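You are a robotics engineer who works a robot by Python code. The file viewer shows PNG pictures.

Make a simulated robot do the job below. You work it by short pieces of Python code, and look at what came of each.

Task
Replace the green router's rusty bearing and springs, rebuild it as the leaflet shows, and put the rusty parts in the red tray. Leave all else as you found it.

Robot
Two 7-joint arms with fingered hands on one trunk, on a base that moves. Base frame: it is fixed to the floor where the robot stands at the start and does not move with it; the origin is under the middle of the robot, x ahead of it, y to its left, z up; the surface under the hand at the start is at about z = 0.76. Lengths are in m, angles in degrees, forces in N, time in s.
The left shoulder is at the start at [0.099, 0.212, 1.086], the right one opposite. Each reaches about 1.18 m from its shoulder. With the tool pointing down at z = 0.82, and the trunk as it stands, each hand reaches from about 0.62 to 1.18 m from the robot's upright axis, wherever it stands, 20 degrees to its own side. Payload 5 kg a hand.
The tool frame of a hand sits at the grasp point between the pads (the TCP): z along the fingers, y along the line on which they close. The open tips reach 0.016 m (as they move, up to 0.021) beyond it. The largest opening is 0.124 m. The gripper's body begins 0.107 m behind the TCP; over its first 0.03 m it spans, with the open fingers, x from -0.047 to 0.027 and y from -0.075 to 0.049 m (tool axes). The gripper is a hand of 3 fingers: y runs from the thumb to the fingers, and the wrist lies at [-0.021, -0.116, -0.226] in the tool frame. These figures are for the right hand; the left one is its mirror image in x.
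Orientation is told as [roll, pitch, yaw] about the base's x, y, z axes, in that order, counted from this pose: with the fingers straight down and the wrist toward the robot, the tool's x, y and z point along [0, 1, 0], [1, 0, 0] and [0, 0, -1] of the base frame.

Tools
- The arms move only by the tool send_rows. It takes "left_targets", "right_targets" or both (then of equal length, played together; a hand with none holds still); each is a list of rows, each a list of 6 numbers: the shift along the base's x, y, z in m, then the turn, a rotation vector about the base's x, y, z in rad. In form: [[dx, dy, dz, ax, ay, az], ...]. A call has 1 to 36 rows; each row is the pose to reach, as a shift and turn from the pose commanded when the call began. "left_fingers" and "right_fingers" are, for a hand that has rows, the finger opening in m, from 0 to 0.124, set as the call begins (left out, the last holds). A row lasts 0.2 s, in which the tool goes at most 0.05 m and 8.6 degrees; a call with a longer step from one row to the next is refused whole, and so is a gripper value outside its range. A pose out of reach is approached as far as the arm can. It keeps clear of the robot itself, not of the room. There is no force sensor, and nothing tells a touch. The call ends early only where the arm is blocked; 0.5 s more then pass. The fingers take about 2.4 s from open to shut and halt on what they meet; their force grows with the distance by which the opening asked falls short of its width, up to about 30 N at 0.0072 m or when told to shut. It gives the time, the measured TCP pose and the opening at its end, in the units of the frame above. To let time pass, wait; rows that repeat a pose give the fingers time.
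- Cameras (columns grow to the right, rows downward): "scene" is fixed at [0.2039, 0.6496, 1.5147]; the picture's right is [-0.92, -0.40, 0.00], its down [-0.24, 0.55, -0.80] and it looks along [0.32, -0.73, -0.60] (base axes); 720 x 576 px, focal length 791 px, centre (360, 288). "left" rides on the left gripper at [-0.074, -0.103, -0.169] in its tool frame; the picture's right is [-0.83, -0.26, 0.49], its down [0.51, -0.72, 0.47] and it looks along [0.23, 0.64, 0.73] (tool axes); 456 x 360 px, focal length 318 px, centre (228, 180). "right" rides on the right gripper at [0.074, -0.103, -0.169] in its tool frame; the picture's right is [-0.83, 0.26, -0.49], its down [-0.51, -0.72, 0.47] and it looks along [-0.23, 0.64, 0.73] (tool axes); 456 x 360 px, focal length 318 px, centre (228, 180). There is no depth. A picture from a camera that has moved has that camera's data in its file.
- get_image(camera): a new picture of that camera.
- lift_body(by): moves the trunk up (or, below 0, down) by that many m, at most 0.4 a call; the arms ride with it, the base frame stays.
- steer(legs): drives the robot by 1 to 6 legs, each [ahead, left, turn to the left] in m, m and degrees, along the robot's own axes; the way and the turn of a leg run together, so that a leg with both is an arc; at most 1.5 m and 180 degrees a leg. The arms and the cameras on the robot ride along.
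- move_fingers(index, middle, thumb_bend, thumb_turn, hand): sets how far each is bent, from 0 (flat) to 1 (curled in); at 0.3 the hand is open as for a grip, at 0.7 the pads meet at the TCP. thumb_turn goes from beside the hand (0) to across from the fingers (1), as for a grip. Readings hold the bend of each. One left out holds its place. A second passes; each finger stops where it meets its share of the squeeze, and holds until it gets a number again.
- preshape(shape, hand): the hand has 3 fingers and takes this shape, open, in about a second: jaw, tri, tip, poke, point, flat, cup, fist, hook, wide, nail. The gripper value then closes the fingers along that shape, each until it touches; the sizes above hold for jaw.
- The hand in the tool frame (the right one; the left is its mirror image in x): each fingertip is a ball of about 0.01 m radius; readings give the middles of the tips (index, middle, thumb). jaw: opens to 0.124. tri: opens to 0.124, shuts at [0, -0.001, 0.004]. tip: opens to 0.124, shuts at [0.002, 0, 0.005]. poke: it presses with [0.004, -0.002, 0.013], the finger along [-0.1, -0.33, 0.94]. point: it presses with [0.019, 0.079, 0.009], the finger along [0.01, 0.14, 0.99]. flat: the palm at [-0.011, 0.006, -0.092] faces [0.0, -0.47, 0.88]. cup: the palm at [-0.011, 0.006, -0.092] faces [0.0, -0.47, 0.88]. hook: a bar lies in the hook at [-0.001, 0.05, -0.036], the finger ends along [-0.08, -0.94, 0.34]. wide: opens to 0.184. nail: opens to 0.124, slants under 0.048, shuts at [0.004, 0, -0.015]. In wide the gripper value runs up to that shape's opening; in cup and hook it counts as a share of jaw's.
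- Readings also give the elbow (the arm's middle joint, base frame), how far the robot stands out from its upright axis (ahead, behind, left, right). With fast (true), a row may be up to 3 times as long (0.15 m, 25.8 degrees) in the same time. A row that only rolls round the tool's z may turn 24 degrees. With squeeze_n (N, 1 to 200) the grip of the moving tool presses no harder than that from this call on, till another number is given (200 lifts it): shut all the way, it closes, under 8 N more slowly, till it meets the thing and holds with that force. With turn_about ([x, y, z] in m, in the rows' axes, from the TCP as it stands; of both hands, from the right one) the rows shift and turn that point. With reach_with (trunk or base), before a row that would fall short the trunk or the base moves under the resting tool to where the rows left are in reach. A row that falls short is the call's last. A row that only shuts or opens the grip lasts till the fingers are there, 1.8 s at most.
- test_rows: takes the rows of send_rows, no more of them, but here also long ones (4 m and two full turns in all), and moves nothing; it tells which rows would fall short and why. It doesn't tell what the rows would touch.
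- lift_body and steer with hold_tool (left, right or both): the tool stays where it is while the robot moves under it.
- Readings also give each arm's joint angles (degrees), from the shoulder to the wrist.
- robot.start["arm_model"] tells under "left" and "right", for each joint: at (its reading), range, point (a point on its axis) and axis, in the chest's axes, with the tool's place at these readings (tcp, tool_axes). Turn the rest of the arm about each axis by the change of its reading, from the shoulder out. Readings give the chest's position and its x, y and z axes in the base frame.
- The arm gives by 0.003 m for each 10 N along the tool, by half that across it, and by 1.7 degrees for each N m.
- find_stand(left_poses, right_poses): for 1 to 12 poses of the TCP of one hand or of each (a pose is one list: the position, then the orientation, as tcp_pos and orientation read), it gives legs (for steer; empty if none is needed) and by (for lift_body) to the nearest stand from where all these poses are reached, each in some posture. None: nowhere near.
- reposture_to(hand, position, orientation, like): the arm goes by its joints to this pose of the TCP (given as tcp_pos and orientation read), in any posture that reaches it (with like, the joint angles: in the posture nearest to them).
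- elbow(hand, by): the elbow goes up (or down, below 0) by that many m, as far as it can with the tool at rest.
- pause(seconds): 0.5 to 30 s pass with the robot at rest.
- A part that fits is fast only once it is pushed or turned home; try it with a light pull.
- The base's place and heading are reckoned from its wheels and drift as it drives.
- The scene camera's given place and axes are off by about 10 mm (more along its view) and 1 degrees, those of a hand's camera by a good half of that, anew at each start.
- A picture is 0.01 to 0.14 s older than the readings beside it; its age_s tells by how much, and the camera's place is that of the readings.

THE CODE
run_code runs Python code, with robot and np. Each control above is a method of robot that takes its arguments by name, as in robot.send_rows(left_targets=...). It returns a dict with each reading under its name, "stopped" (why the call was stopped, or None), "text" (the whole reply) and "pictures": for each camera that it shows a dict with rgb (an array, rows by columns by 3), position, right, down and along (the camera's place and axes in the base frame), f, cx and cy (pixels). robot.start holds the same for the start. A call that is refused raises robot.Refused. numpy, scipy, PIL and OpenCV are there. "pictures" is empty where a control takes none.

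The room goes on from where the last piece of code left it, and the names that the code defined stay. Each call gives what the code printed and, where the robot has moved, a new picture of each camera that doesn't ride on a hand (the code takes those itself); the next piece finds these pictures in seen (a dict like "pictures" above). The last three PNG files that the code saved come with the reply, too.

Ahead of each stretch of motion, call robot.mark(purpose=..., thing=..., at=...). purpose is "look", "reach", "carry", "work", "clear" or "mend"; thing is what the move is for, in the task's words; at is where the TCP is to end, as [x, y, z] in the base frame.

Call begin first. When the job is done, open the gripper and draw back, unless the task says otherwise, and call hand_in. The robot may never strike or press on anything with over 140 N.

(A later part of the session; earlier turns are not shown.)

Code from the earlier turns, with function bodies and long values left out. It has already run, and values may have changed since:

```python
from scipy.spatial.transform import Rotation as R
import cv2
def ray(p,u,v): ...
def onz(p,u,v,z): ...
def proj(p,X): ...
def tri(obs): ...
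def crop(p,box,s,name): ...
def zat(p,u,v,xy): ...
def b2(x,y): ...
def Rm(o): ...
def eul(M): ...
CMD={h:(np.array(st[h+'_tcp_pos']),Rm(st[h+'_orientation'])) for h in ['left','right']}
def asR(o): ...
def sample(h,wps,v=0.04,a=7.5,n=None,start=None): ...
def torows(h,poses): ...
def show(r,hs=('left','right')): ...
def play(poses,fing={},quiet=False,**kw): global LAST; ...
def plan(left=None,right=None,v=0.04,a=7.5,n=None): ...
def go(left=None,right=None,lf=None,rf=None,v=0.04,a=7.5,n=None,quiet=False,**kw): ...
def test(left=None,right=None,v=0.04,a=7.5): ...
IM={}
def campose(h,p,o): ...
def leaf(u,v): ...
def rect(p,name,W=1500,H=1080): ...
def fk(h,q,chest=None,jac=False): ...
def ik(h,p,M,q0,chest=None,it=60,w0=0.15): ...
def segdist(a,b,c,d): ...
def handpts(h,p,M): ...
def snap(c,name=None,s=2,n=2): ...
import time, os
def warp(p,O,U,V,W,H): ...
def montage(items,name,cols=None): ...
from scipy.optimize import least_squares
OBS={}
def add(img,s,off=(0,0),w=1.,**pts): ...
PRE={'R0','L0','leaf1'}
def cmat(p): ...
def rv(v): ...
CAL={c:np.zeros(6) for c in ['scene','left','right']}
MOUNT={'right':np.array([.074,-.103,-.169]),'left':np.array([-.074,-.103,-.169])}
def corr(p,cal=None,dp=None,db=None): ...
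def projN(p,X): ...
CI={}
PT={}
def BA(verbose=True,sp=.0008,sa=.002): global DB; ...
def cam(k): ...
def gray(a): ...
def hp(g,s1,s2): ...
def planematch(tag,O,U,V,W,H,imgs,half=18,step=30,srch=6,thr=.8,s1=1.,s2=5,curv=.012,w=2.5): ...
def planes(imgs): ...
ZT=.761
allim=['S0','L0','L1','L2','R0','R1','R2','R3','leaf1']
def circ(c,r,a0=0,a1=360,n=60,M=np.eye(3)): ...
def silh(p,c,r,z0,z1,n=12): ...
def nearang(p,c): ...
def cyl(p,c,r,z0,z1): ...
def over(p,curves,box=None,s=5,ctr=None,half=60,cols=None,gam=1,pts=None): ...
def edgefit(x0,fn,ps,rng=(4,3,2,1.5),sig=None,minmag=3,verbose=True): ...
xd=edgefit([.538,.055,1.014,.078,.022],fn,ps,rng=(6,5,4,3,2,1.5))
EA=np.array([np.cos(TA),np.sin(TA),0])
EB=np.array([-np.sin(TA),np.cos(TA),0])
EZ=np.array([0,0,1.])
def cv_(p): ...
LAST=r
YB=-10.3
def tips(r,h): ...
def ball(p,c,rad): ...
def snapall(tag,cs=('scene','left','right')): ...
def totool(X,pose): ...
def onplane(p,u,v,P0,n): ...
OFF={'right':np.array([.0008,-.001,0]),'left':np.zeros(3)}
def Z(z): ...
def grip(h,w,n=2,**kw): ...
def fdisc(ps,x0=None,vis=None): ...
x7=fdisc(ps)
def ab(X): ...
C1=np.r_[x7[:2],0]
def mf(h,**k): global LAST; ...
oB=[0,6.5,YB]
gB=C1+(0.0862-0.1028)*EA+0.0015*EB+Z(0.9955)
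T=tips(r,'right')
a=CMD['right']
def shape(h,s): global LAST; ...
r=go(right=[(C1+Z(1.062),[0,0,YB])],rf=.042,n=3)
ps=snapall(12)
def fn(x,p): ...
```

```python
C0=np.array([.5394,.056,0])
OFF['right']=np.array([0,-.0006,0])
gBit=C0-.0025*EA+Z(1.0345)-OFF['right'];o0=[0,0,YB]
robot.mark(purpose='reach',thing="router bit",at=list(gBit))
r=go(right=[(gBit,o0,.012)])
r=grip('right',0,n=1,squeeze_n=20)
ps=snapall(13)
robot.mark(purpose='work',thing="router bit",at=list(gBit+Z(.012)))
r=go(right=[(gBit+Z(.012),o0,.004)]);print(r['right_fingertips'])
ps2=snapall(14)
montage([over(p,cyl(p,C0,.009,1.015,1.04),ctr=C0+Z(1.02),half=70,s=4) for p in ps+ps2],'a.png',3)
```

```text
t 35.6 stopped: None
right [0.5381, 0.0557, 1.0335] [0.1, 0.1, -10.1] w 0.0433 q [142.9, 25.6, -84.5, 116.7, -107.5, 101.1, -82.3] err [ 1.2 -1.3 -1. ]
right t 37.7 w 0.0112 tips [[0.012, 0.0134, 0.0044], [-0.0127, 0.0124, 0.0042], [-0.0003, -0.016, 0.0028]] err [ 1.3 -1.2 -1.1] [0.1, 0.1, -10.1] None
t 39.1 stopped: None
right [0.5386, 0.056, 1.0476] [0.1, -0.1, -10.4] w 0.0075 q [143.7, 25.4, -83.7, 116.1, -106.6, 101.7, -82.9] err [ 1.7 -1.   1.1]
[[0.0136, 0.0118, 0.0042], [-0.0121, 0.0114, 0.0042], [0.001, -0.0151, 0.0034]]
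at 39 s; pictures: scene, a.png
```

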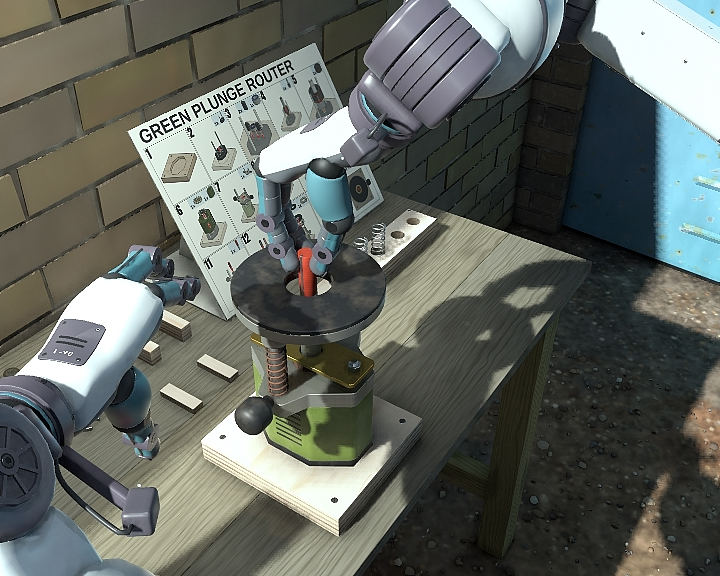

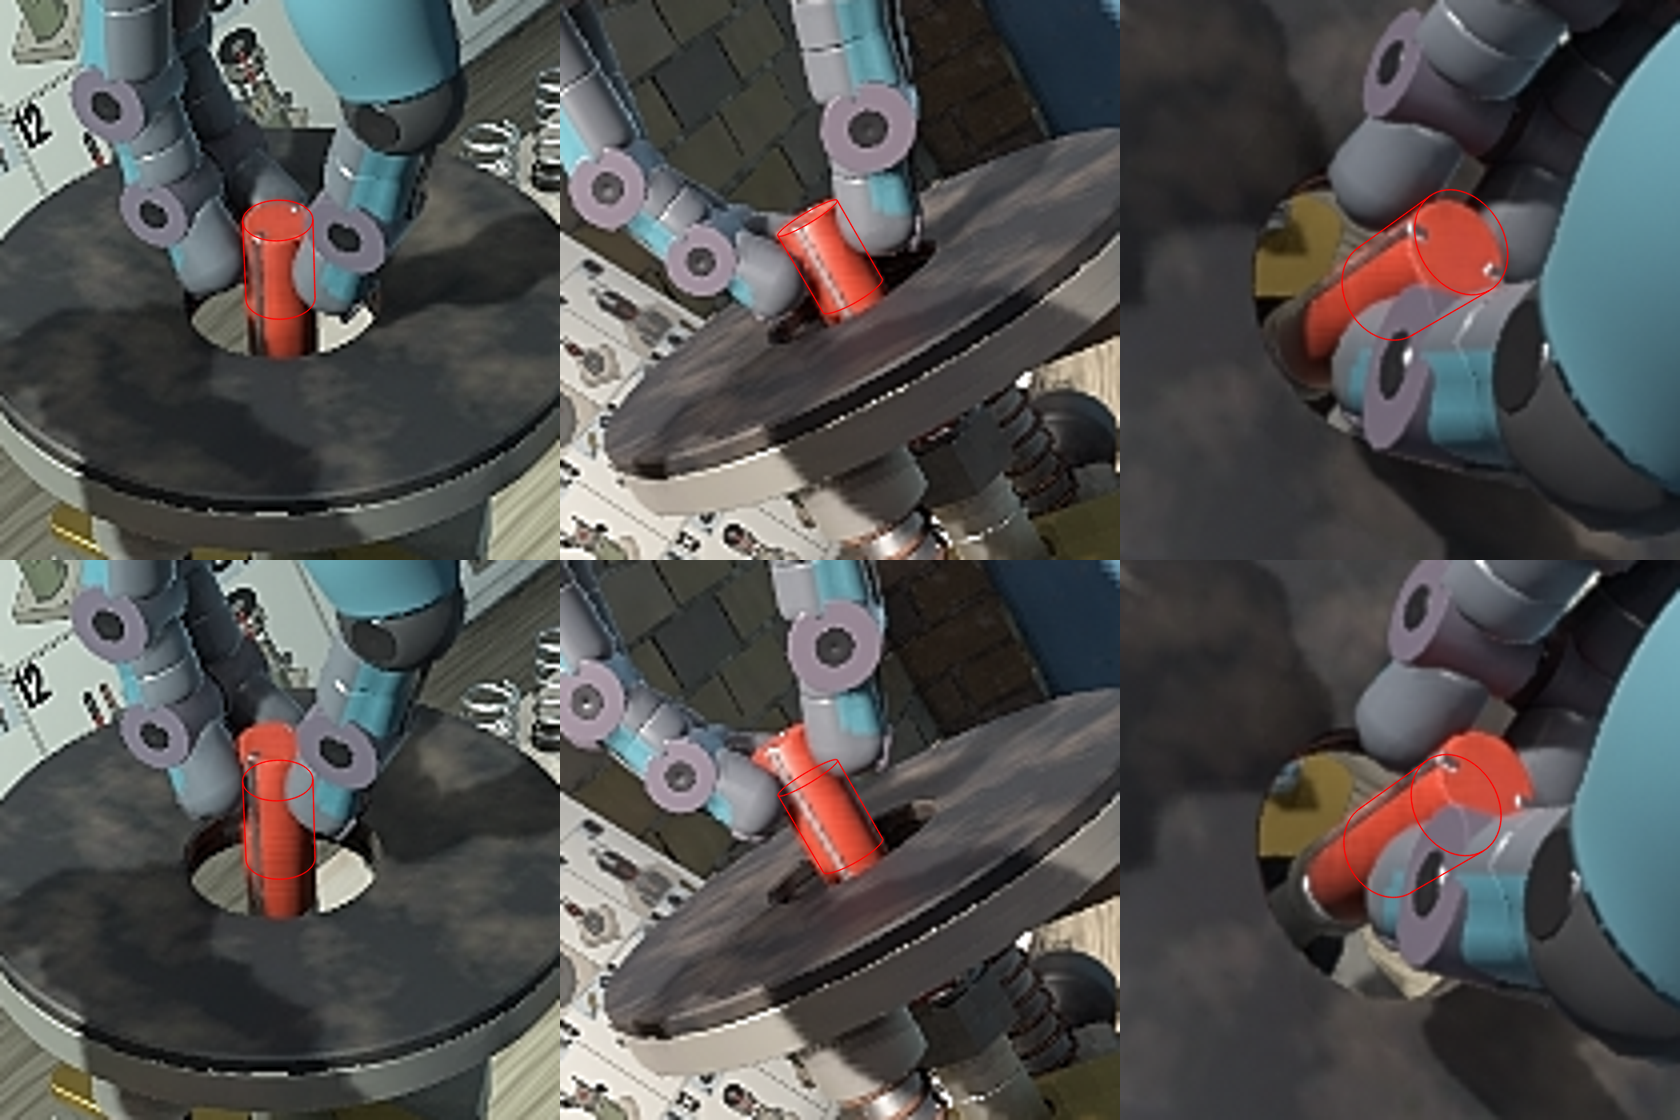

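```python
robot.mark(purpose='carry',thing="router bit",at=list(gBit+Z(.1)))
r=go(right=[(gBit+Z(.035),o0,.01),(gBit+Z(.1),o0,.025)]);print(r['right_fingertips'])
ps=snapall(15)
montage([over(p,cyl(p,C0,.009,1.085,1.137)+cyl(p,C0,.006,1.05,1.085),ctr=C0+Z(1.08),half=85,s=4) for p in ps],'a.png',3)
```

```text
t 40.8 stopped: None
right [0.5387, 0.0577, 1.1372] [0.1, 0.2, -10.2] w 0.0075 q [149.3, 24.2, -79.7, 109.9, -100.7, 104.5, -88.0] err [1.8 0.7 2.7]
[[0.0136, 0.0118, 0.0042], [-0.0121, 0.0114, 0.0042], [0.001, -0.0151, 0.0034]]
at 41 s; pictures: scene
```

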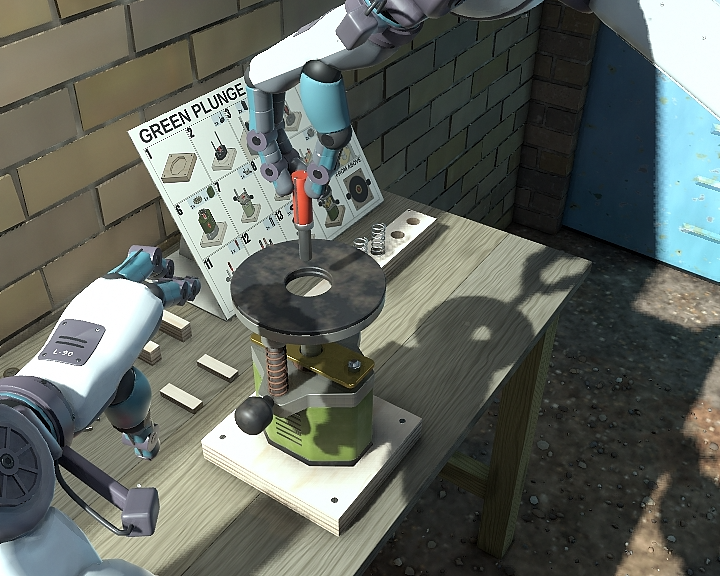

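View /workdir/runs/start0/a.png

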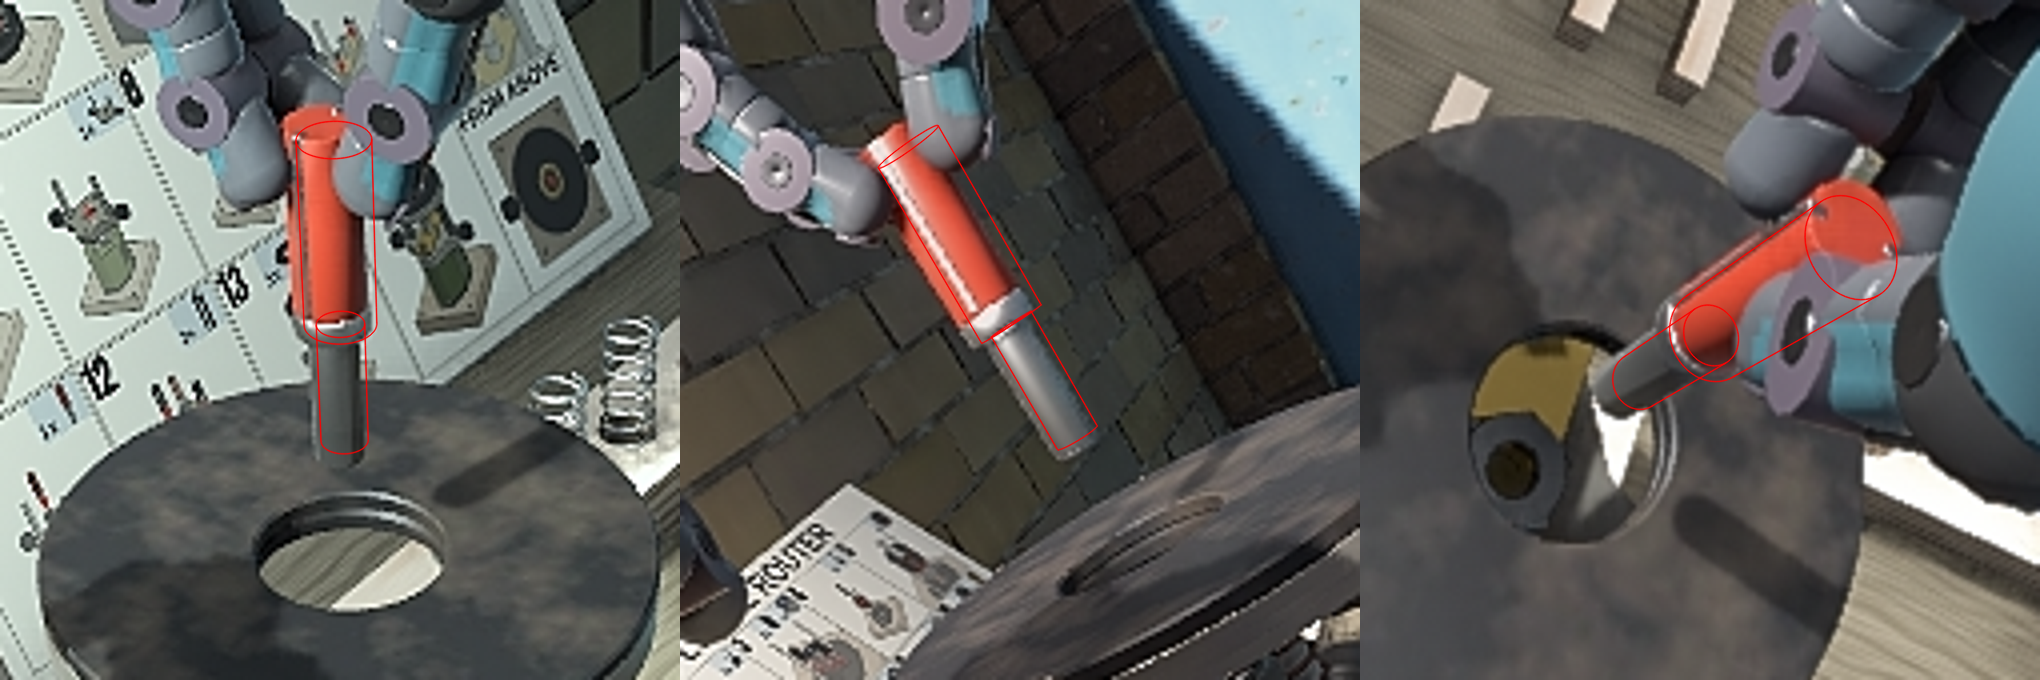

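```python
import itertools
_n=itertools.count()
def out(items,cols=None):
    montage(items,f'v{next(_n)}.png',cols)
def tocam(p,c,M):
    q=dict(p);q['position']=(p['position']-c)@M;return q
def stack(p,x,parts):
    # parts: ('s',r,z0,z1) silhouettes, ('n',r,z) near arc, ('f',r,z) far arc, ('c',r,z) circle; in the part's frame
    M=rv([x[3],x[4],0]) if len(x)>3 else np.eye(3);c=np.array(x[:3]);q=tocam(p,c,M);a=nearang(q,[0,0]);o=[]
    for k in parts:
        if k[0]=='s': o+=silh(q,[0,0],k[1],k[2],k[3],n=max(4,int(abs(k[3]-k[2])*1000)))
        elif k[0]=='n': o.append(circ([0,0,k[2]],k[1],a-70,a+70,max(8,int(k[1]*2000))))
        elif k[0]=='f': o.append(circ([0,0,k[2]],k[1],a+110,a+250,max(8,int(k[1]*2000))))
        else: o.append(circ([0,0,k[2]],k[1],0,360,max(16,int(k[1]*5000))))
    return [c+u@M.T for u in o]
def BIT(L=.092,rs=.006): return [('f',.009,L),('s',.009,.044,.072),('s',rs,.002,.033),('n',rs-.0005,0)]
xx=edgefit([.5405,.0565,1.047,0,.02,.092,.006],lambda x,p:stack(p,x,BIT(x[5],x[6])),ps,rng=(3,2,1.5))
xx2=edgefit(xx,lambda x,p:stack(p,x,BIT(x[5],x[6])),ps[:2],rng=(2,1.5))
out([over(p,stack(p,xx,BIT(xx[5],xx[6])),ctr=C0+Z(1.09),half=60,s=4) for p in ps],3)
print('tip-CMD',xx[:3]-CMD['right'][0],xx2[:3]-CMD['right'][0])
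for k,r0 in [('h1',.0165),('h2',.007)]:
    globals()['x'+k]=edgefit([*PT[k],r0],lambda x,p:[circ(x[:3],x[3])],[cam(i) for i in ['R0','R2','R3']][:3 if k=='h1' else 2],rng=(3,2,1.5))
out([over(cam(i),[circ(xh1[:3],xh1[3]),circ(xh2[:3],xh2[3]),circ(xh1[:3]-Z(.01),xh1[3])],ctr=(xh1[:3]+xh2[:3])/2,half=50,s=6) for i in ['R0','R2','R3']],3)
```

```text
Traceback (most recent call last):
  File "code29", line 18, in <module>
    xx=edgefit([.5405,.0565,1.047,0,.02,.092,.006],lambda x,p:stack(p,x,BIT(x[5],x[6])),ps,rng=(3,2,1.5))
  File "code15", line 44, in edgefit
    x=least_squares(f,x,loss='cauchy',f_scale=.4,x_scale=1e-3).x
      ~~~~~~~~~~~~~^^^^^^^^^^^^^^^^^^^^^^^^^^^^^^^^^^^^^^^^^^^
  File "code15", line 41, in f
    e=[((projN(p,np.concatenate(fn(x,p)))-t[0])*t[1]).sum(1)[t[2]] for p,t in zip(ps,T) if t is not None]
         ~~~~~~~~~~~~~~~~~~~~~~~~~~~~~~~~^~~~~
ValueError: operands could not be broadcast together with shapes (147,2) (145,2)
at 41 s; pictures: none, as the robot has not moved
```

```python
def stack(p,x,parts):
    M=rv([x[3],x[4],0]) if len(x)>3 else np.eye(3);c=np.array(x[:3]);q=tocam(p,c,M);a=nearang(q,[0,0]);o=[]
    for k in parts:
        if k[0]=='s': o+=silh(q,[0,0],k[1],k[2],k[3],n=20)
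        elif k[0]=='n': o.append(circ([0,0,k[2]],k[1],a-70,a+70,16))
        elif k[0]=='f': o.append(circ([0,0,k[2]],k[1],a+110,a+250,16))
        else: o.append(circ([0,0,k[2]],k[1],0,360,40))
    return [c+u@M.T for u in o]
xx=edgefit([.5405,.0565,1.047,0,.02,.092,.006],lambda x,p:stack(p,x,BIT(x[5],x[6])),ps,rng=(3,2,1.5))
xx2=edgefit(xx,lambda x,p:stack(p,x,BIT(x[5],x[6])),ps[:2],rng=(2,1.5))
out([over(p,stack(p,xx,BIT(xx[5],xx[6])),ctr=C0+Z(1.09),half=60,s=4) for p in ps],3)
print('tip-CMD',xx[:3]-CMD['right'][0],xx2[:3]-CMD['right'][0])
for k,r0 in [('h1',.0165),('h2',.007)]:
    globals()['x'+k]=edgefit([*PT[k],r0],lambda x,p:[circ(x[:3],x[3])],[cam(i) for i in ['R0','R2','R3']][:3 if k=='h1' else 2],rng=(3,2,1.5))
out([over(cam(i),[circ(xh1[:3],xh1[3]),circ(xh2[:3],xh2[3]),circ(xh1[:3]-Z(.01),xh1[3])],ctr=(xh1[:3]+xh2[:3])/2,half=50,s=6) for i in ['R0','R2','R3']],3)
```

```text
fit [0.5409 0.0557 1.0468 0.0002 0.0301 0.0899 0.0064] [(95, np.float64(0.4)), (91, np.float64(0.25)), (90, np.float64(0.35))]
fit [0.5399 0.0586 1.0467 0.0731 0.0589 0.0903 0.0064] [(91, np.float64(0.29)), (91, np.float64(0.22))]
tip-CMD [ 0.004  -0.0013 -0.0877] [ 0.0029  0.0015 -0.0878]
fit [ 0.6455 -0.1638  0.7939  0.0153] [(60, np.float64(0.11)), (60, np.float64(0.11)), (60, np.float64(0.2))]
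fit [ 0.6361 -0.2231  0.7935  0.0064] [(60, np.float64(0.19)), (60, np.float64(0.11))]
at 41 s; pictures: v0.png, v1.png
```

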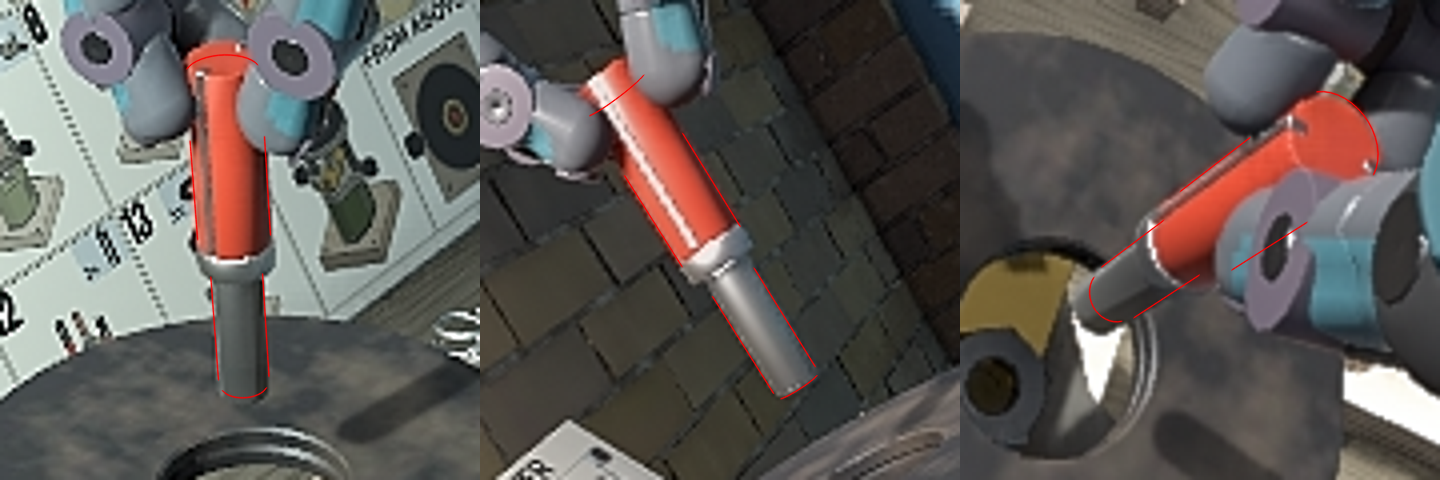

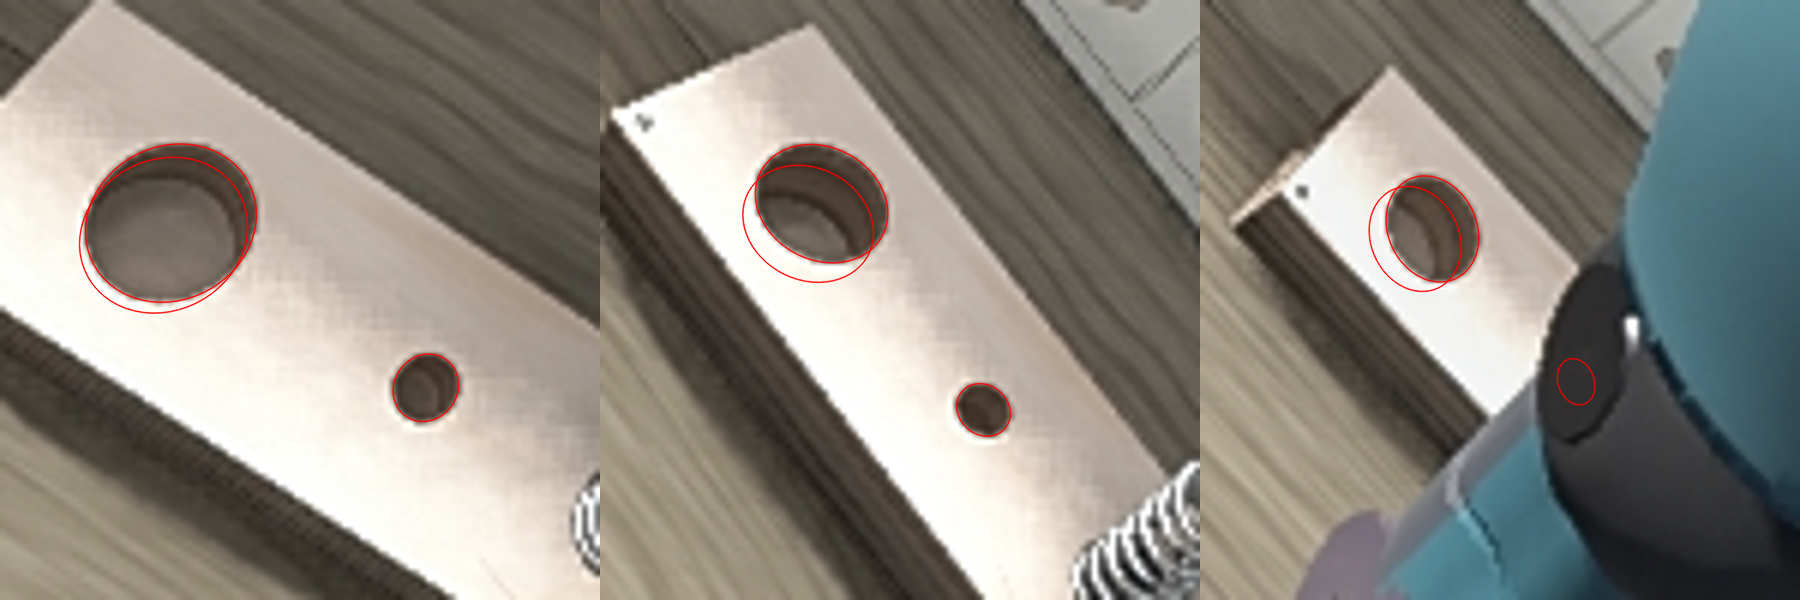

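```python
AT={h:cmat({k:np.mean([Rm(IM[i]['last'][h+'_orientation']).T@IM[i][k] for i in IM if IM[i]['cam']==h and 'last' in IM[i]],0) for k in ['right','down','along']}) for h in ['left','right']}
print(AT)
def tcp_of(p,h,nominal=True):
    A=cmat(p);o=p['position']
    if not nominal:
        A=A@rv(CAL[h][3:]).T;o=o-A@CAL[h][:3]
    M=A@AT[h].T;return o-M@MOUNT[h],M
new=['R4','R12','R15','R7']
allim+=new
planes(allim);BA(verbose=False,sp=.001,sa=.002)
for i in ['R3','R4','R7','R12','R13','R14','R15']:
    p,M=tcp_of(IM[i],'right');c=IM[i]['cmd'];rd=IM[i]['read']
    s=''
    if i in CI:
        p2,M2=tcp_of(CI[i],'right',False);s=('BA',((p2-c[0])*1e3).round(1),np.degrees(R.from_matrix(M2@c[1].T).as_rotvec()).round(2))
    print(i,'pic',((p-c[0])*1e3).round(1),np.degrees(R.from_matrix(M@c[1].T).as_rotvec()).round(2),'read',((rd[0]-c[0])*1e3).round(1),s)
    if 'last' in IM[i]:
        l=IM[i]['last'];pf,Mf=fk('right',l['right_joint angles'],(np.array(l['chest position']),np.array(l['chest axes']).T));print('    fk',((pf-c[0])*1e3).round(1),l['chest position'],l['robot x, y, heading'])
```

```text
{'left': array([[-0.8299,  0.5076,  0.2314],
       [-0.2622, -0.7211,  0.6413],
       [ 0.4924,  0.4716,  0.7316]]), 'right': array([[-0.83  , -0.5074, -0.2315],
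       [ 0.2623, -0.7215,  0.6409],
       [-0.4922,  0.4712,  0.7319]])}
lf {'S0': 81, 'L0': 0, 'L1': 0, 'L2': 60, 'R0': 47, 'R1': 37, 'R2': 30, 'R3': 14, 'leaf1': 36, 'R4': 7, 'R12': 2, 'R15': 2, 'R7': 5}
tb {'S0': 12, 'L0': 24, 'L1': 27, 'L2': 7, 'R0': 1, 'R1': 0, 'R2': 5, 'R3': 5, 'leaf1': 0, 'R4': 41, 'R12': 27, 'R15': 12, 'R7': 41}
scene [-7.3 -5.6 15.9] [-0.34 -0.42 -1.05] +- [2.8 2.8 2.6] [0.12 0.13 0.16]
left [ 1.2  6.8 -3.3] [-0.5   0.3  -0.46] +- [2.8 2.  1.6] [0.18 0.17 0.14]
right [-5.   0.1 -6.2] [0.07 1.24 0.5 ] +- [1.4 2.4 2. ] [0.13 0.12 0.14]
base [ 0.0005  0.0012 -0.0035]
R3 pic [ 0.1 -2.2 -0.6] [-0.01  0.14  0.07] read [ 1.3 -2.9 -0.9] ('BA', array([-0.2, -2.1, -1.1]), array([-0.09,  0.15,  0.12]))
R4 pic [ 1.5 -0.2  0.9] [-0.03  0.09 -0.02] read [ 1.1 -0.2  1.5] ('BA', array([0.8, 0.7, 1. ]), array([-0.11,  0.11, -0.11]))
    fk [1.4 0.9 0.9] [-0.037, 0.0012, 1.0923] [-0.1186, -0.0003, 0.2]
R7 pic [-0.8  0.4 -1.1] [-0.1  -0.01  0.03] read [-0.3  0.3 -0.6] ('BA', array([-0. , -0.2,  0.1]), array([-0.05, -0.04,  0.08]))
    fk [-0.3  0.3  0.3] [-0.037, 0.001, 1.0933] [-0.1185, -0.0003, 0.2]
R12 pic [ 0.6  0.  -0.1] [0.07 0.06 0.08] read [ 0.6 -0.9 -1.1] ('BA', array([ 0.1, -0.1, -1. ]), array([0.11, 0.07, 0.05]))
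    fk [ 1.1 -0.8 -0.6] [-0.0366, 0.0007, 1.0949] [-0.1185, -0.0003, 0.2]
R13 pic [ 0.6 -0.6 -1.7] [0.24 0.02 0.1 ] read [ 1.3 -1.2 -1.1] 
    fk [ 1.4 -1.4 -1.1] [-0.0365, 0.0008, 1.0949] [-0.1185, -0.0003, 0.2]
R14 pic [-0.2 -0.1 -0.9] [ 0.01 -0.01 -0.03] read [ 1.7 -1.   1.1] 
    fk [ 0.7 -0.8  0.6] [-0.0366, 0.0008, 1.095] [-0.1186, -0.0003, 0.2]
R15 pic [1.4 0.6 0.3] [ 0.18  0.2  -0.03] read [1.8 0.7 2.7] ('BA', array([2.2, 0.5, 0.9]), array([0.13, 0.1 , 0.01]))
    fk [ 3.5 -0.2  1.7] [-0.0365, 0.0005, 1.0955] [-0.1185, -0.0003, 0.2]
at 41 s; pictures: none, as the robot has not moved
```

```python
def buildrefs():
    global REF,ZT
    Lp=np.array([PT[k] for k in OBS if k.startswith('lf_') and len(OBS[k])>2]);c=Lp.mean(0);n=np.linalg.svd(Lp-c)[2][2]
    U=np.cross(n,[0,0,1]);U/=np.linalg.norm(U);U*=np.sign(-U[1]);V=np.cross(n,U);V*=np.sign(-V[2]);O=PT['lTL']-n*((PT['lTL']-c)@n)
    ZT=float(np.median([PT[k][2] for k in OBS if k.startswith('tb_')]));print('table',ZT)
    REF=[]
    for pl,par in [((O,U*.001,V*.001,420,300),dict(s=(1.5,6),half=18,step=26,srch=5,thr=.8,curv=.008,w=1.)),((np.array([1.05,.6,ZT]),np.array([0,-.0015,0]),np.array([-.0015,0,0]),800,500),dict(s=(.9,3),half=22,step=30,srch=4,thr=.68,curv=.006,w=.7))]:
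        REF.append((pl,par,{k:wp(CI[k],pl,par) for k in CI}))
def wp(p,pl,par):
    im,mx,my=warp(p,*pl);h_,w_=p['rgb'].shape[:2]
    ok=(mx>2)&(mx<w_-2)&(my>2)&(my<h_-2);m=2*(par['half']+par['srch'])+1
    return hp(gray(im),*par['s']),cv2.erode(ok.astype('u1'),np.ones((m,m),'u1'),borderValue=0)
def localize(k,verbose=True):
    p=corr(IM[k]);X=[];UV=[];Wt=[]
    for pl,par,refs in REF:
        O,U,V,W,H=pl;g,ok=wp(p,pl,par);half,srch=par['half'],par['srch'];m=half+srch
        for y in range(m,H-m,par['step']):
            for x in range(m,W-m,par['step']):
                if not ok[y,x]: continue
                ds=[];Hs=[]
                for kk,(rg,rok) in refs.items():
                    if kk==k or not rok[y,x]: continue
                    c=cv2.matchTemplate(g[y-m:y+m+1,x-m:x+m+1],rg[y-half:y+half+1,x-half:x+half+1],cv2.TM_CCOEFF_NORMED)
                    j,i=np.unravel_index(c.argmax(),c.shape)
                    if c[j,i]<par['thr'] or min(i,j)==0 or max(i,j)==2*srch: continue
                    gr=np.array([c[j,i+1]-c[j,i-1],c[j+1,i]-c[j-1,i]])/2;hxy=(c[j+1,i+1]+c[j-1,i-1]-c[j+1,i-1]-c[j-1,i+1])/4
                    Hh=-np.array([[c[j,i+1]+c[j,i-1]-2*c[j,i],hxy],[hxy,c[j+1,i]+c[j-1,i]-2*c[j,i]]])
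                    if np.linalg.eigvalsh(Hh)[0]<par['curv']: continue
                    d=np.linalg.solve(Hh,gr)
                    if np.abs(d).max()<=1: ds.append([i-srch+d[0],j-srch+d[1]]);Hs.append(Hh)
                if ds:
                    d=np.median(ds,0);X0=O+x*U+y*V;X.append(X0);UV.append(projN(p,X0+d[0]*U+d[1]*V))
                    J=np.array([projN(p,X0+U)-projN(p,X0),projN(p,X0+V)-projN(p,X0)]).T
                    ev,E=np.linalg.eigh(np.mean(Hs,0));sg=np.clip(.08/np.sqrt(ev),.25,2)/par['w']
                    Cv=J@E@np.diag(sg**2)@E.T@J.T+.12**2*np.eye(2);Wt.append(np.linalg.cholesky(np.linalg.inv(Cv)).T)
    if len(X)<3: print(k,'no matches');return cam(k)
    X=np.array(X);UV=np.array(UV);Wt=np.array(Wt);sig=np.array([.0008]*3+[.0018]*3)
    def f(x):
        e=np.einsum('nij,nj->ni',Wt,projN(corr(IM[k],dp=x),X)-UV);n=np.linalg.norm(e,axis=1,keepdims=True)+1e-9
        return np.r_[(e/n*np.sqrt(4*np.log1p(n**2/4))).ravel(),x/sig]
    s=least_squares(f,np.zeros(6),x_scale=1e-3);sd=np.sqrt(np.diag(np.linalg.inv(s.jac.T@s.jac)))
    LOC[k]=corr(IM[k],dp=s.x)
    if verbose: print(k,len(X),'dp',(s.x[:3]*1e3).round(1),np.degrees(s.x[3:]).round(2),'sd',(sd[:3]*1e3).round(2))
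    return LOC[k]
LOC={}
def cam(k): return CI[k] if k in CI else LOC[k] if k in LOC else corr(IM[k],db=DB if k in PRE else None)
buildrefs()
def hand(k):
    return tcp_of(cam(k),IM[k]['cam'],False)
t0=time.time();ps=[cam('S15'),localize('L15'),cam('R15')];print(time.time()-t0)
def BIT(L=.093,rs=.006): return [('f',.009,L),('s',.009,.044,.072),('s',rs,.002,.033),('n',rs-.0007,0)]
xx=edgefit([.5409,.0565,1.047,0.02,.03,.0935,.006],lambda x,p:stack(p,x,BIT(x[5],x[6])),ps,rng=(2,1.5,1.2))
out([over(p,stack(p,xx,BIT(xx[5],xx[6])),ctr=C0+Z(1.09),half=60,s=4) for p in ps],3)
hp_,hM=hand('R15');bit_t=(xx[:3]-hp_)@hM;bit_ax=rv([xx[3],xx[4],0])[:,2]@hM;print(bit_t,bit_ax)
```

```text
table 0.7646473808476485
L15 273 dp [ 0.6  2.3 -0. ] [0.03 0.01 0.02] sd [0.22 0.15 0.2 ]
2.041802167892456
fit [0.5411 0.0564 1.0464 0.0086 0.0461 0.0928 0.0066] [(72, np.float64(0.52)), (92, np.float64(0.24)), (78, np.float64(0.24))]
[-0.001   0.0023  0.089 ] [ 0.0016  0.0447 -0.999 ]
at 41 s; pictures: v2.png
```

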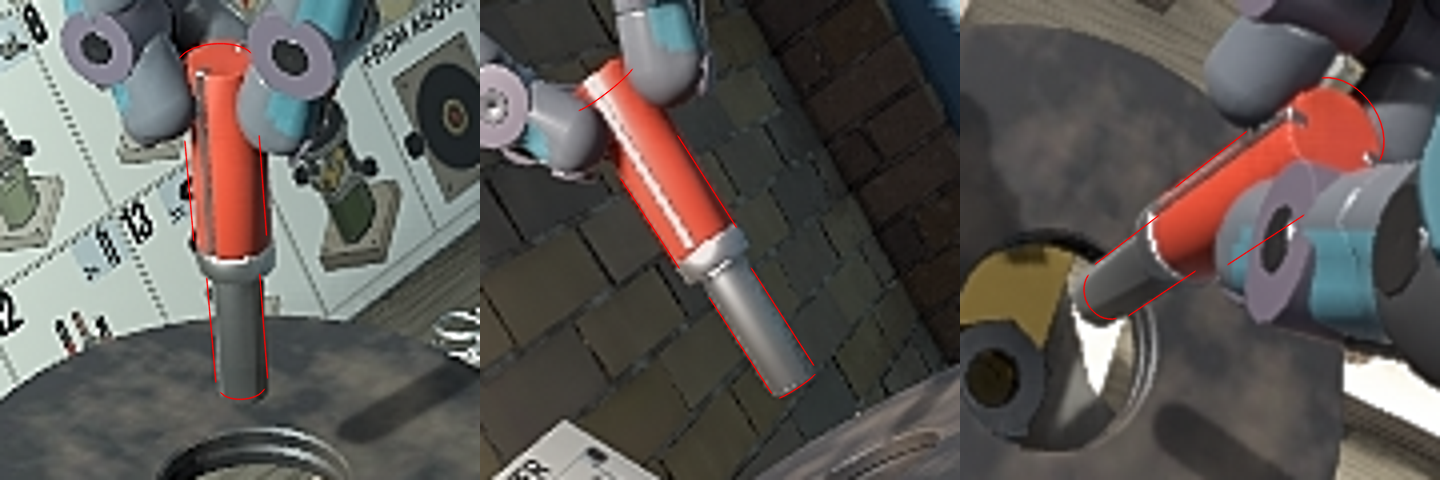

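```python
TIE={}  # point name -> (hand image, point in tool frame, sigma)
def BA(verbose=True,sp=.0008,sa=.0017):
    global DB,ZT
    names=[k for k in OBS if len(OBS[k])>=2 or k in TIE]
    imgs=sorted({i for k in names for i in OBS[k]}|{TIE[k][0] for k in TIE}); hi=[i for i in imgs if IM[i]['cam']!='scene']
    ob={i:np.array([j for j,k in enumerate(names) if i in OBS[k]],int) for i in imgs}
    uv={i:np.array([OBS[names[j]][i] for j in ob[i]]).reshape(-1,3) for i in imgs}
    X0=np.array([PT[k] if k in PT else tri([(cam(i),u,v) for i,(u,v,w) in OBS[k].items()])[0] for k in names])
    cams=['scene','left','right'];nc=22+6*len(hi)
    tb=np.array([j for j,k in enumerate(names) if k.startswith('tb_')]);ti=[j for j,k in enumerate(names) if k in TIE]
    X0[tb,2]=.7605
    x0=np.r_[np.concatenate([CAL[c] for c in cams]),np.zeros(4+6*len(hi)),X0.ravel()]
    def dp(x,i): return x[22+6*hi.index(i):28+6*hi.index(i)] if i in hi else None
    def getc(x,i,nom=False):
        k=cams.index(IM[i]['cam']);return corr(IM[i],x[6*k:6*k+6],dp(x,i),x[18:21] if i in PRE else None)
    sig=np.r_[[.01,.01,.015],[.015]*3,([.005]*3+[.009]*3)*2,[.003,.003,.005,.005],([sp]*3+[sa]*3)*len(hi)]
    def f(x):
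        X=x[nc:].reshape(-1,3);o=[];C={i:getc(x,i) for i in imgs}
        for i in imgs:
            e=(projN(C[i],X[ob[i]])-uv[i][:,:2])*uv[i][:,2:];n=np.linalg.norm(e,axis=1,keepdims=True)+1e-9
            o.append((e/n*np.sqrt(4*np.log1p(n**2/4))).ravel())
        o.append((X[tb,2]-.7605-x[21])/.0004)
        for j in ti:
            i,t,s=TIE[names[j]];h=IM[i]['cam'];c=x[6*cams.index(h):][:6]
            A=cmat(C[i])@rv(c[3:]).T;M=A@AT[h].T;p=C[i]['position']-A@c[:3]-M@MOUNT[h]
            o.append((X[j]-p-M@t)/s)
        return np.r_[np.concatenate(o),x[:nc]/sig]
    rowpt=np.concatenate([np.repeat(ob[i],2) for i in imgs]+[tb,np.repeat(ti,3)]).astype(int)
    x=x0.copy();lam=1e-3;r0=f(x)
    for it in range(20):
        J=np.zeros((len(r0),len(x)))
        for j in range(nc):
            d=np.zeros(len(x));d[j]=1e-6;J[:,j]=(f(x+d)-r0)/1e-6
        for a in range(3):
            d=np.zeros(len(x));d[nc+a::3]=1e-6;col=(f(x+d)-r0)/1e-6
            J[np.arange(len(rowpt)),nc+3*rowpt+a]=col[:len(rowpt)]
        H=J.T@J;g=J.T@r0
        while True:
            dx=-np.linalg.solve(H+lam*np.diag(np.diag(H))*1e-3+1e-6*np.eye(len(x)),g);r1=f(x+dx)
            if r1@r1<r0@r0 or lam>1e6: break
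            lam*=8
        imp=r0@r0-r1@r1
        if imp>0: x=x+dx;r0=r1;lam/=5
        if imp<5e-2: break
    sd=np.sqrt(np.diag(np.linalg.inv(H+1e-6*np.eye(len(x)))))
    for k,c in enumerate(cams):
        CAL[c]=x[6*k:6*k+6].copy()
        print(c,(CAL[c][:3]*1e3).round(1),np.degrees(CAL[c][3:]).round(2),'+-',(sd[6*k:6*k+3]*1e3).round(1),np.degrees(sd[6*k+3:6*k+6]).round(2))
    DB=x[18:21];ZT=.7605+x[21];print('base',DB,'table',ZT)
    X=x[nc:].reshape(-1,3);LOC.clear()
    for j,k in enumerate(names): PT[k]=X[j].copy()
    for i in imgs:
        CI[i]=getc(x,i)
        if verbose and len(ob[i]):
            e=np.linalg.norm(projN(CI[i],X[ob[i]])-uv[i][:,:2],axis=1)
            print(i,len(e),'med',np.median(e).round(2),[(names[j],round(float(ee),1)) for j,ee in zip(ob[i],e) if ee>1. and names[j][:2] not in('tb','lf')][:4],(dp(x,i)[:3]*1e3).round(1) if i in hi else '')
RT=[.0088,.0088,.0102]
def tiparc(p,c,rad,dirn,span=70):
    d=np.array(c)-p['position'];d/=np.linalg.norm(d);u=dirn-d*(d@dirn);u/=np.linalg.norm(u)
    return circ(c,rad,-span,span,24,M=np.array([u,np.cross(d,u),d]).T)
tiles=[];cand=[]
for tag,lst in [('4',[('S',0),('S',2),('L',2),('L',0),('R',0),('R',1)]),('7',[('S',0),('S',2),('L',2),('L',0),('R',0),('R',1)]),('15',[('S',0),('S',2),('L',2),('L',0),('R',0)]),('13',[('S',0),('S',2),('L',2),('R',0)])]:
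    hp_,hM=hand('R'+tag);ft=np.array(IM['R'+tag]['last']['right_fingertips'])
    for c,j in lst:
        p=cam(c+tag);X=hp_+hM@ft[j]
        dn=hM@{('4',2):[0,-.84,.54],('7',2):[0,-.84,.54]}.get((tag,j),[0,0,1] if tag in '47' else [-.15,-.45,.88] if j<2 else [0,.3,.95])
        fn=lambda x,p:[tiparc(p,X+p['right']*x[0]+p['down']*x[1],x[2],dn,85)]
        x=edgefit([0,0,RT[j]],fn,[p],rng=(3,2,1.5),sig=[.005,.005,.0002],verbose=False)
        cand.append((tag,c,j,projN(p,X+p['right']*x[0]+p['down']*x[1])));print(len(cand)-1,tag,c,j,(x*1e3).round(1),end=' | ')
        tiles.append(over(p,fn(x,p),ctr=X,half=22,s=5))
out(tiles,7)
```

```text
0 4 S 0 [-1.2 -3.1 10. ] | 1 4 S 2 [-0.  -1.6 11.3] | 2 4 L 2 [-1.6 -0.5 10.1] | 3 4 L 0 [-2.5 -1.8  9.5] | 4 4 R 0 [ 2.  -1.9  9.3] | 5 4 R 1 [ 1.1 -0.4  9. ] | 6 7 S 0 [-1.3 -1.1  9.9] | 7 7 S 2 [ 0.  -1.1 11.5] | 8 7 L 2 [ 0.2 -0.5 10.2] | 9 7 L 0 [-1.6 -0.1 10. ] | 10 7 R 0 [ 1.3 -2.1 10. ] | 11 7 R 1 [ 1.  -0.5  9.1] | 12 15 S 0 [-1.5 -0.7  9.7] | 13 15 S 2 [-0.6 -1.4 10.5] | 14 15 L 2 [-4.  -1.4 10.2] | 15 15 L 0 [-2.  -0.2  8.7] | 16 15 R 0 [-1.   0.1  8. ] | 17 13 S 0 [-0.9 -0.8  9.4] | 18 13 S 2 [-0.3 -0.6 10.4] | 19 13 L 2 [-1.2 -0.7 10. ] | 20 13 R 0 [-0.5 -0.3  8.7] |
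at 41 s; pictures: v3.png
```

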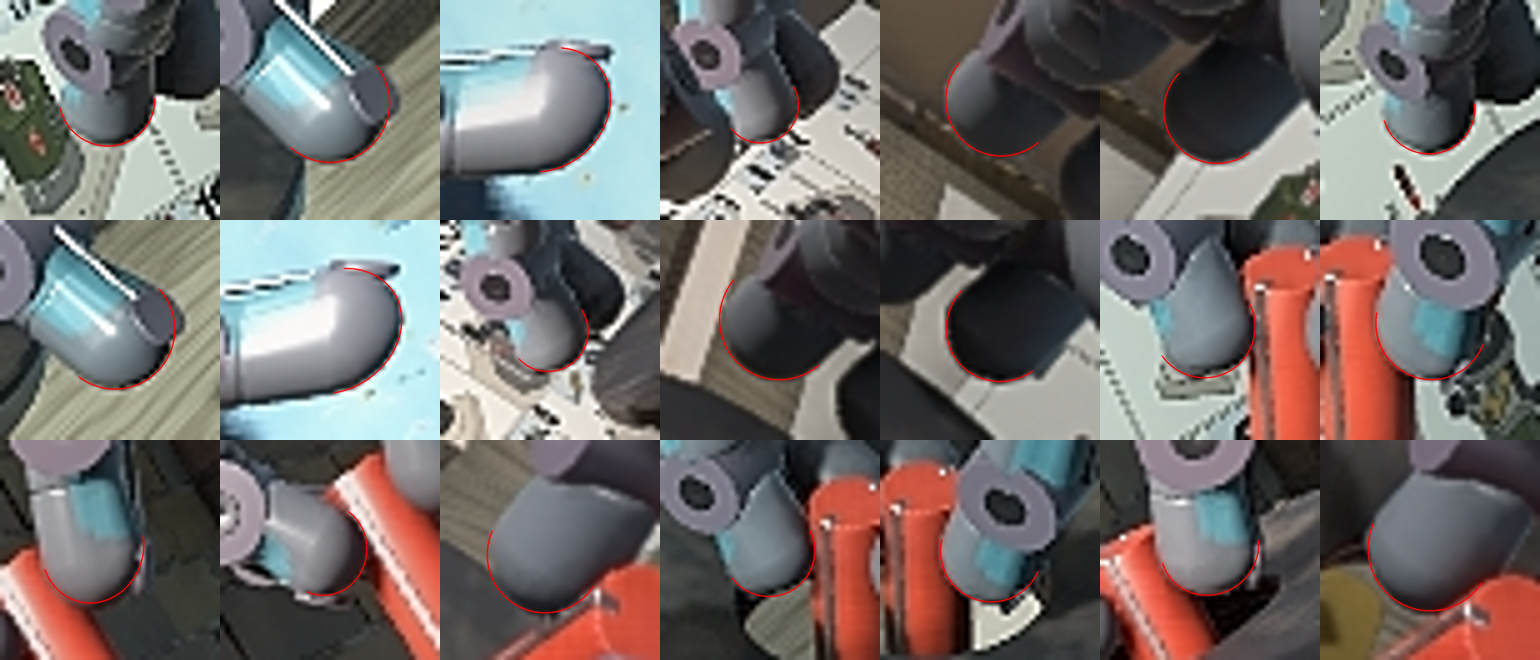

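```python
for tag,c,j,uv in cand:
    nm=f'ft{tag}_{j}';OBS.setdefault(nm,{})[c+tag]=(uv[0],uv[1],1.5)
    t=np.array(IM['R'+tag]['last']['right_fingertips'][j]);TIE[nm]=('R'+tag,t,.0007);hp_,hM=hand('R'+tag);PT[nm]=hp_+hM@t
allim+=['L4','L7','L13','L15','R13'];ZT=.7605
planes(allim);BA()
planes(allim);BA(verbose=False)
def buildrefs():
    global REF
    Lp=np.array([PT[k] for k in OBS if k.startswith('lf_') and len(OBS[k])>2]);c=Lp.mean(0);n=np.linalg.svd(Lp-c)[2][2]
    U=np.cross(n,[0,0,1]);U/=np.linalg.norm(U);U*=np.sign(-U[1]);V=np.cross(n,U);V*=np.sign(-V[2]);O=PT['lTL']-n*((PT['lTL']-c)@n)
    REF=[]
    for pl,par in [((O,U*.001,V*.001,420,300),dict(s=(1.5,6),half=18,step=26,srch=5,thr=.8,curv=.008,w=1.)),((np.array([1.05,.6,ZT]),np.array([0,-.0015,0]),np.array([-.0015,0,0]),800,500),dict(s=(.9,3),half=22,step=30,srch=4,thr=.68,curv=.006,w=.7))]:
        REF.append((pl,par,{k:wp(CI[k],pl,par) for k in allim if k not in('L4','L7','L13')}))
buildrefs()
ps=[cam('S15'),cam('L15'),cam('R15')]
xx=edgefit([.5409,.0565,1.047,0.02,.03,.0935,.006],lambda x,p:stack(p,x,BIT(x[5],x[6])),ps,rng=(2,1.5,1.2))
out([over(p,stack(p,xx,BIT(xx[5],xx[6])),ctr=C0+Z(1.09),half=60,s=4) for p in ps],3)
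hp_,hM=hand('R15');bit_t=(xx[:3]-hp_)@hM;bit_ax=rv([xx[3],xx[4],0])[:,2]@hM;print(bit_t,bit_ax,hp_-CMD['right'][0])
```

```text
lf {'S0': 81, 'L0': 0, 'L1': 0, 'L2': 59, 'R0': 47, 'R1': 37, 'R2': 29, 'R3': 14, 'leaf1': 36, 'R4': 7, 'R12': 2, 'R15': 2, 'R7': 5, 'L4': 55, 'L7': 43, 'L13': 58, 'L15': 59, 'R13': 2}
tb {'S0': 11, 'L0': 24, 'L1': 26, 'L2': 26, 'R0': 1, 'R1': 0, 'R2': 3, 'R3': 5, 'leaf1': 0, 'R4': 36, 'R12': 29, 'R15': 12, 'R7': 40, 'L4': 23, 'L7': 21, 'L13': 19, 'L15': 23, 'R13': 36}
scene [-5.4 -4.8 17.9] [-0.35 -0.49 -1.21] +- [1.5 1.3 1.5] [0.07 0.09 0.09]
left [ 3.8  6.7 -4.3] [-0.7   0.12 -0.55] +- [0.9 0.9 0.8] [0.1  0.1  0.08]
right [-5.2  0.7 -4.8] [0.   1.17 0.37] +- [0.5 0.5 0.7] [0.09 0.09 0.08]
base [-0.      0.0001 -0.0017] table 0.7607372639346586
L0 28 med 0.34 [] [-0.2  0.1 -0.5]
L1 34 med 0.29 [] [ 0.  -0.5  0.2]
L13 78 med 0.05 [] [ 0.2  0.9 -0. ]
L15 84 med 0.06 [('ft15_2', 1.3)] [ 0.   1.1 -0.3]
L2 96 med 0.09 [('s1NL', 1.8), ('bit', 1.1), ('lBL', 1.3)] [ 0.1 -1.  -0.2]
L4 80 med 0.08 [] [-0.5 -0.4  0. ]
L7 66 med 0.07 [] [ 0.5 -0.4  0.7]
R0 63 med 0.05 [('raNR', 1.1), ('rbNR', 2.4), ('rbNL', 1.6)] [ 0.  -0.1  0. ]
R1 44 med 0.04 [] [-0.1  0.5  0.4]
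R12 31 med 0.21 [] [-0.  -0.2 -0.7]
R13 39 med 0.35 [] [-0.4 -0.7 -0. ]
R15 15 med 0.16 [] [0.9 0.2 0.9]
R2 57 med 0.09 [] [-0.1 -0.1 -0.4]
R3 38 med 0.12 [] [-0.5  0.2 -0.6]
R4 45 med 0.19 [] [-0.7  0.3  0.3]
R7 47 med 0.27 [] [0.5 0.1 0.9]
S0 120 med 0.1 [] 
S13 2 med 0.47 [] 
S15 2 med 0.52 [] 
S4 2 med 0.29 [] 
S7 2 med 0.55 [] 
leaf1 38 med 0.03 [('lBR', 1.1)] [ 0.2  0.  -0.7]
lf {'S0': 81, 'L0': 0, 'L1': 0, 'L2': 60, 'R0': 47, 'R1': 37, 'R2': 30, 'R3': 14, 'leaf1': 36, 'R4': 7, 'R12': 2, 'R15': 2, 'R7': 5, 'L4': 53, 'L7': 42, 'L13': 58, 'L15': 58, 'R13': 2}
tb {'S0': 9, 'L0': 24, 'L1': 25, 'L2': 25, 'R0': 1, 'R1': 1, 'R2': 4, 'R3': 5, 'leaf1': 0, 'R4': 43, 'R12': 30, 'R15': 15, 'R7': 45, 'L4': 24, 'L7': 22, 'L13': 25, 'L15': 24, 'R13': 39}
scene [-5.  -5.3 18. ] [-0.38 -0.52 -1.22] +- [1.5 1.3 1.5] [0.07 0.09 0.09]
left [ 3.9  6.2 -4.3] [-0.74  0.11 -0.56] +- [0.9 0.9 0.8] [0.1  0.1  0.08]
right [-5.1  0.8 -5. ] [0.02 1.13 0.39] +- [0.5 0.5 0.7] [0.09 0.09 0.08]
base [-0.0003 -0.0002 -0.0012] table 0.7620214691584182
fit [0.5391 0.0584 1.0453 0.01   0.0381 0.0944 0.0065] [(93, np.float64(0.55)), (92, np.float64(0.23)), (97, np.float64(0.23))]
[ 0.0004 -0.0001  0.0904] [-0.0013  0.037  -0.9993] [0.0023 0.0007 0.0012]
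at 41 s; pictures: v4.png
```

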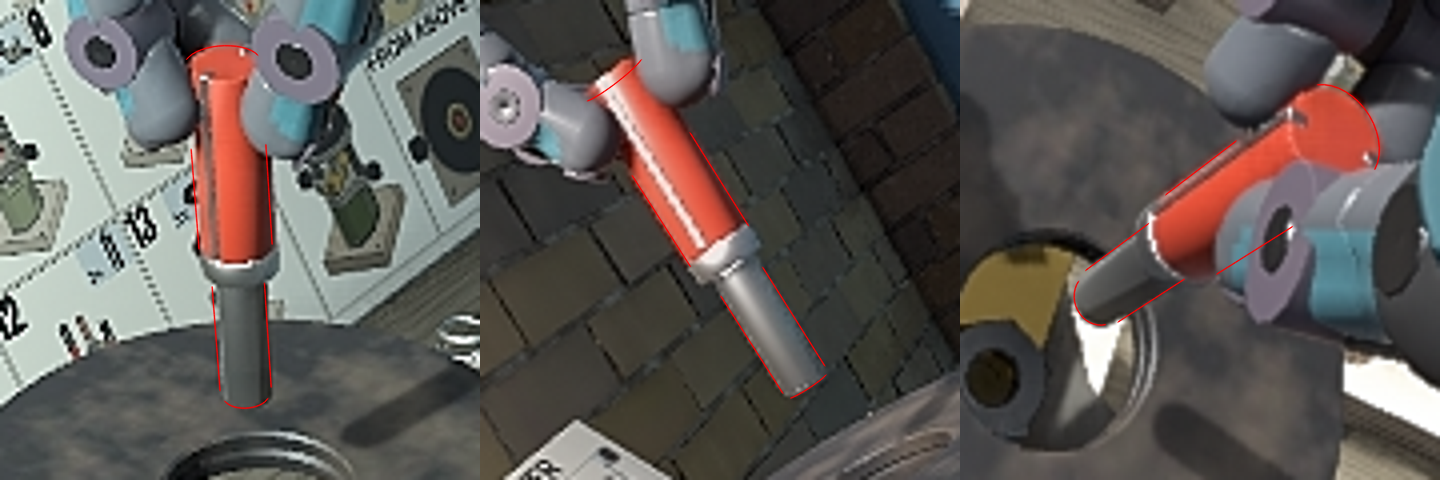

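```python
for k,r0 in [('h1',.0155),('h2',.0065)]:
    globals()['x'+k]=edgefit([*PT[k],r0],lambda x,p:[circ(x[:3],x[3])],[cam(i) for i in ['R0','R2','R3']][:3 if k=='h1' else 2],rng=(3,2,1.5))
xb=edgefit([*C0[:2],1.04],lambda x,p:stack(p,x,[('f',.009,0),('s',.009,-.018,-.002)]),[cam(i) for i in ['S0','L2','R3','R4','L4','R12']])
def upright(M,ax):
    w=M@ax;v=np.cross(w,EZ);s=np.linalg.norm(v);return rv(v/s*np.arcsin(s))@M if s>1e-9 else M
Mb=upright(Rm(o0),bit_ax);print(eul(Mb))
tg=xh2[:3]+Z(.005)-Mb@bit_t
robot.mark(purpose='carry',thing="router bit",at=list(tg))
r=go(right=[([.585,-.09,1.11],Mb),([.628,-.205,1.0],Mb),(tg+Z(.025),Mb),(tg,Mb,.015)])
snapall(16,['right','left']);p=localize('R16');hp_,hM=hand('R16');tip=hp_+hM@bit_t
xh=edgefit(xh1[:3],lambda x,p:[circ(x[:3],xh1[3])],[p],sig=[.003,.003,.0001]);print('tip-hole',tip-xh2[:3],'h1 shift',xh-xh1[:3])
out([over(p,[circ(xh1[:3],xh1[3]),circ(xh2[:3],xh2[3])]+stack(p,[*tip,0,0],BIT(.0944,.0062)),ctr=xh2[:3]+[0,.02,.02],half=70,s=6)])
```

```text
fit [ 0.6449 -0.1635  0.7931  0.0153] [(60, np.float64(0.11)), (60, np.float64(0.1)), (60, np.float64(0.2))]
fit [ 0.6357 -0.2228  0.7926  0.0064] [(60, np.float64(0.19)), (60, np.float64(0.19))]
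fit [0.539  0.0555 1.0389] [(50, np.float64(0.39)), (51, np.float64(0.32)), (54, np.float64(0.23)), (53, np.float64(0.35)), (55, np.float64(0.28)), (48, np.float64(0.37))]
[ -0.0745  -2.1204 -10.2986]
t 43.8 stopped: None
right [0.6329, -0.2262, 0.8858] [0.2, -2.2, -10.2] w 0.0076 q [129.7, 57.6, -90.6, 119.0, -124.9, 79.2, -105.1] err [ 0.5 -3.7 -2.1]
R16 48 dp [-0.4  0.8 -0.6] [-0.12  0.15  0.01] sd [0.18 0.16 0.24]
fit [ 0.6448 -0.1635  0.7931] [(60, np.float64(0.19))]
tip-hole [ 0.0008 -0.0028  0.0039] h1 shift [-0.0001  0.      0.    ]
at 44 s; pictures: scene, v5.png
```

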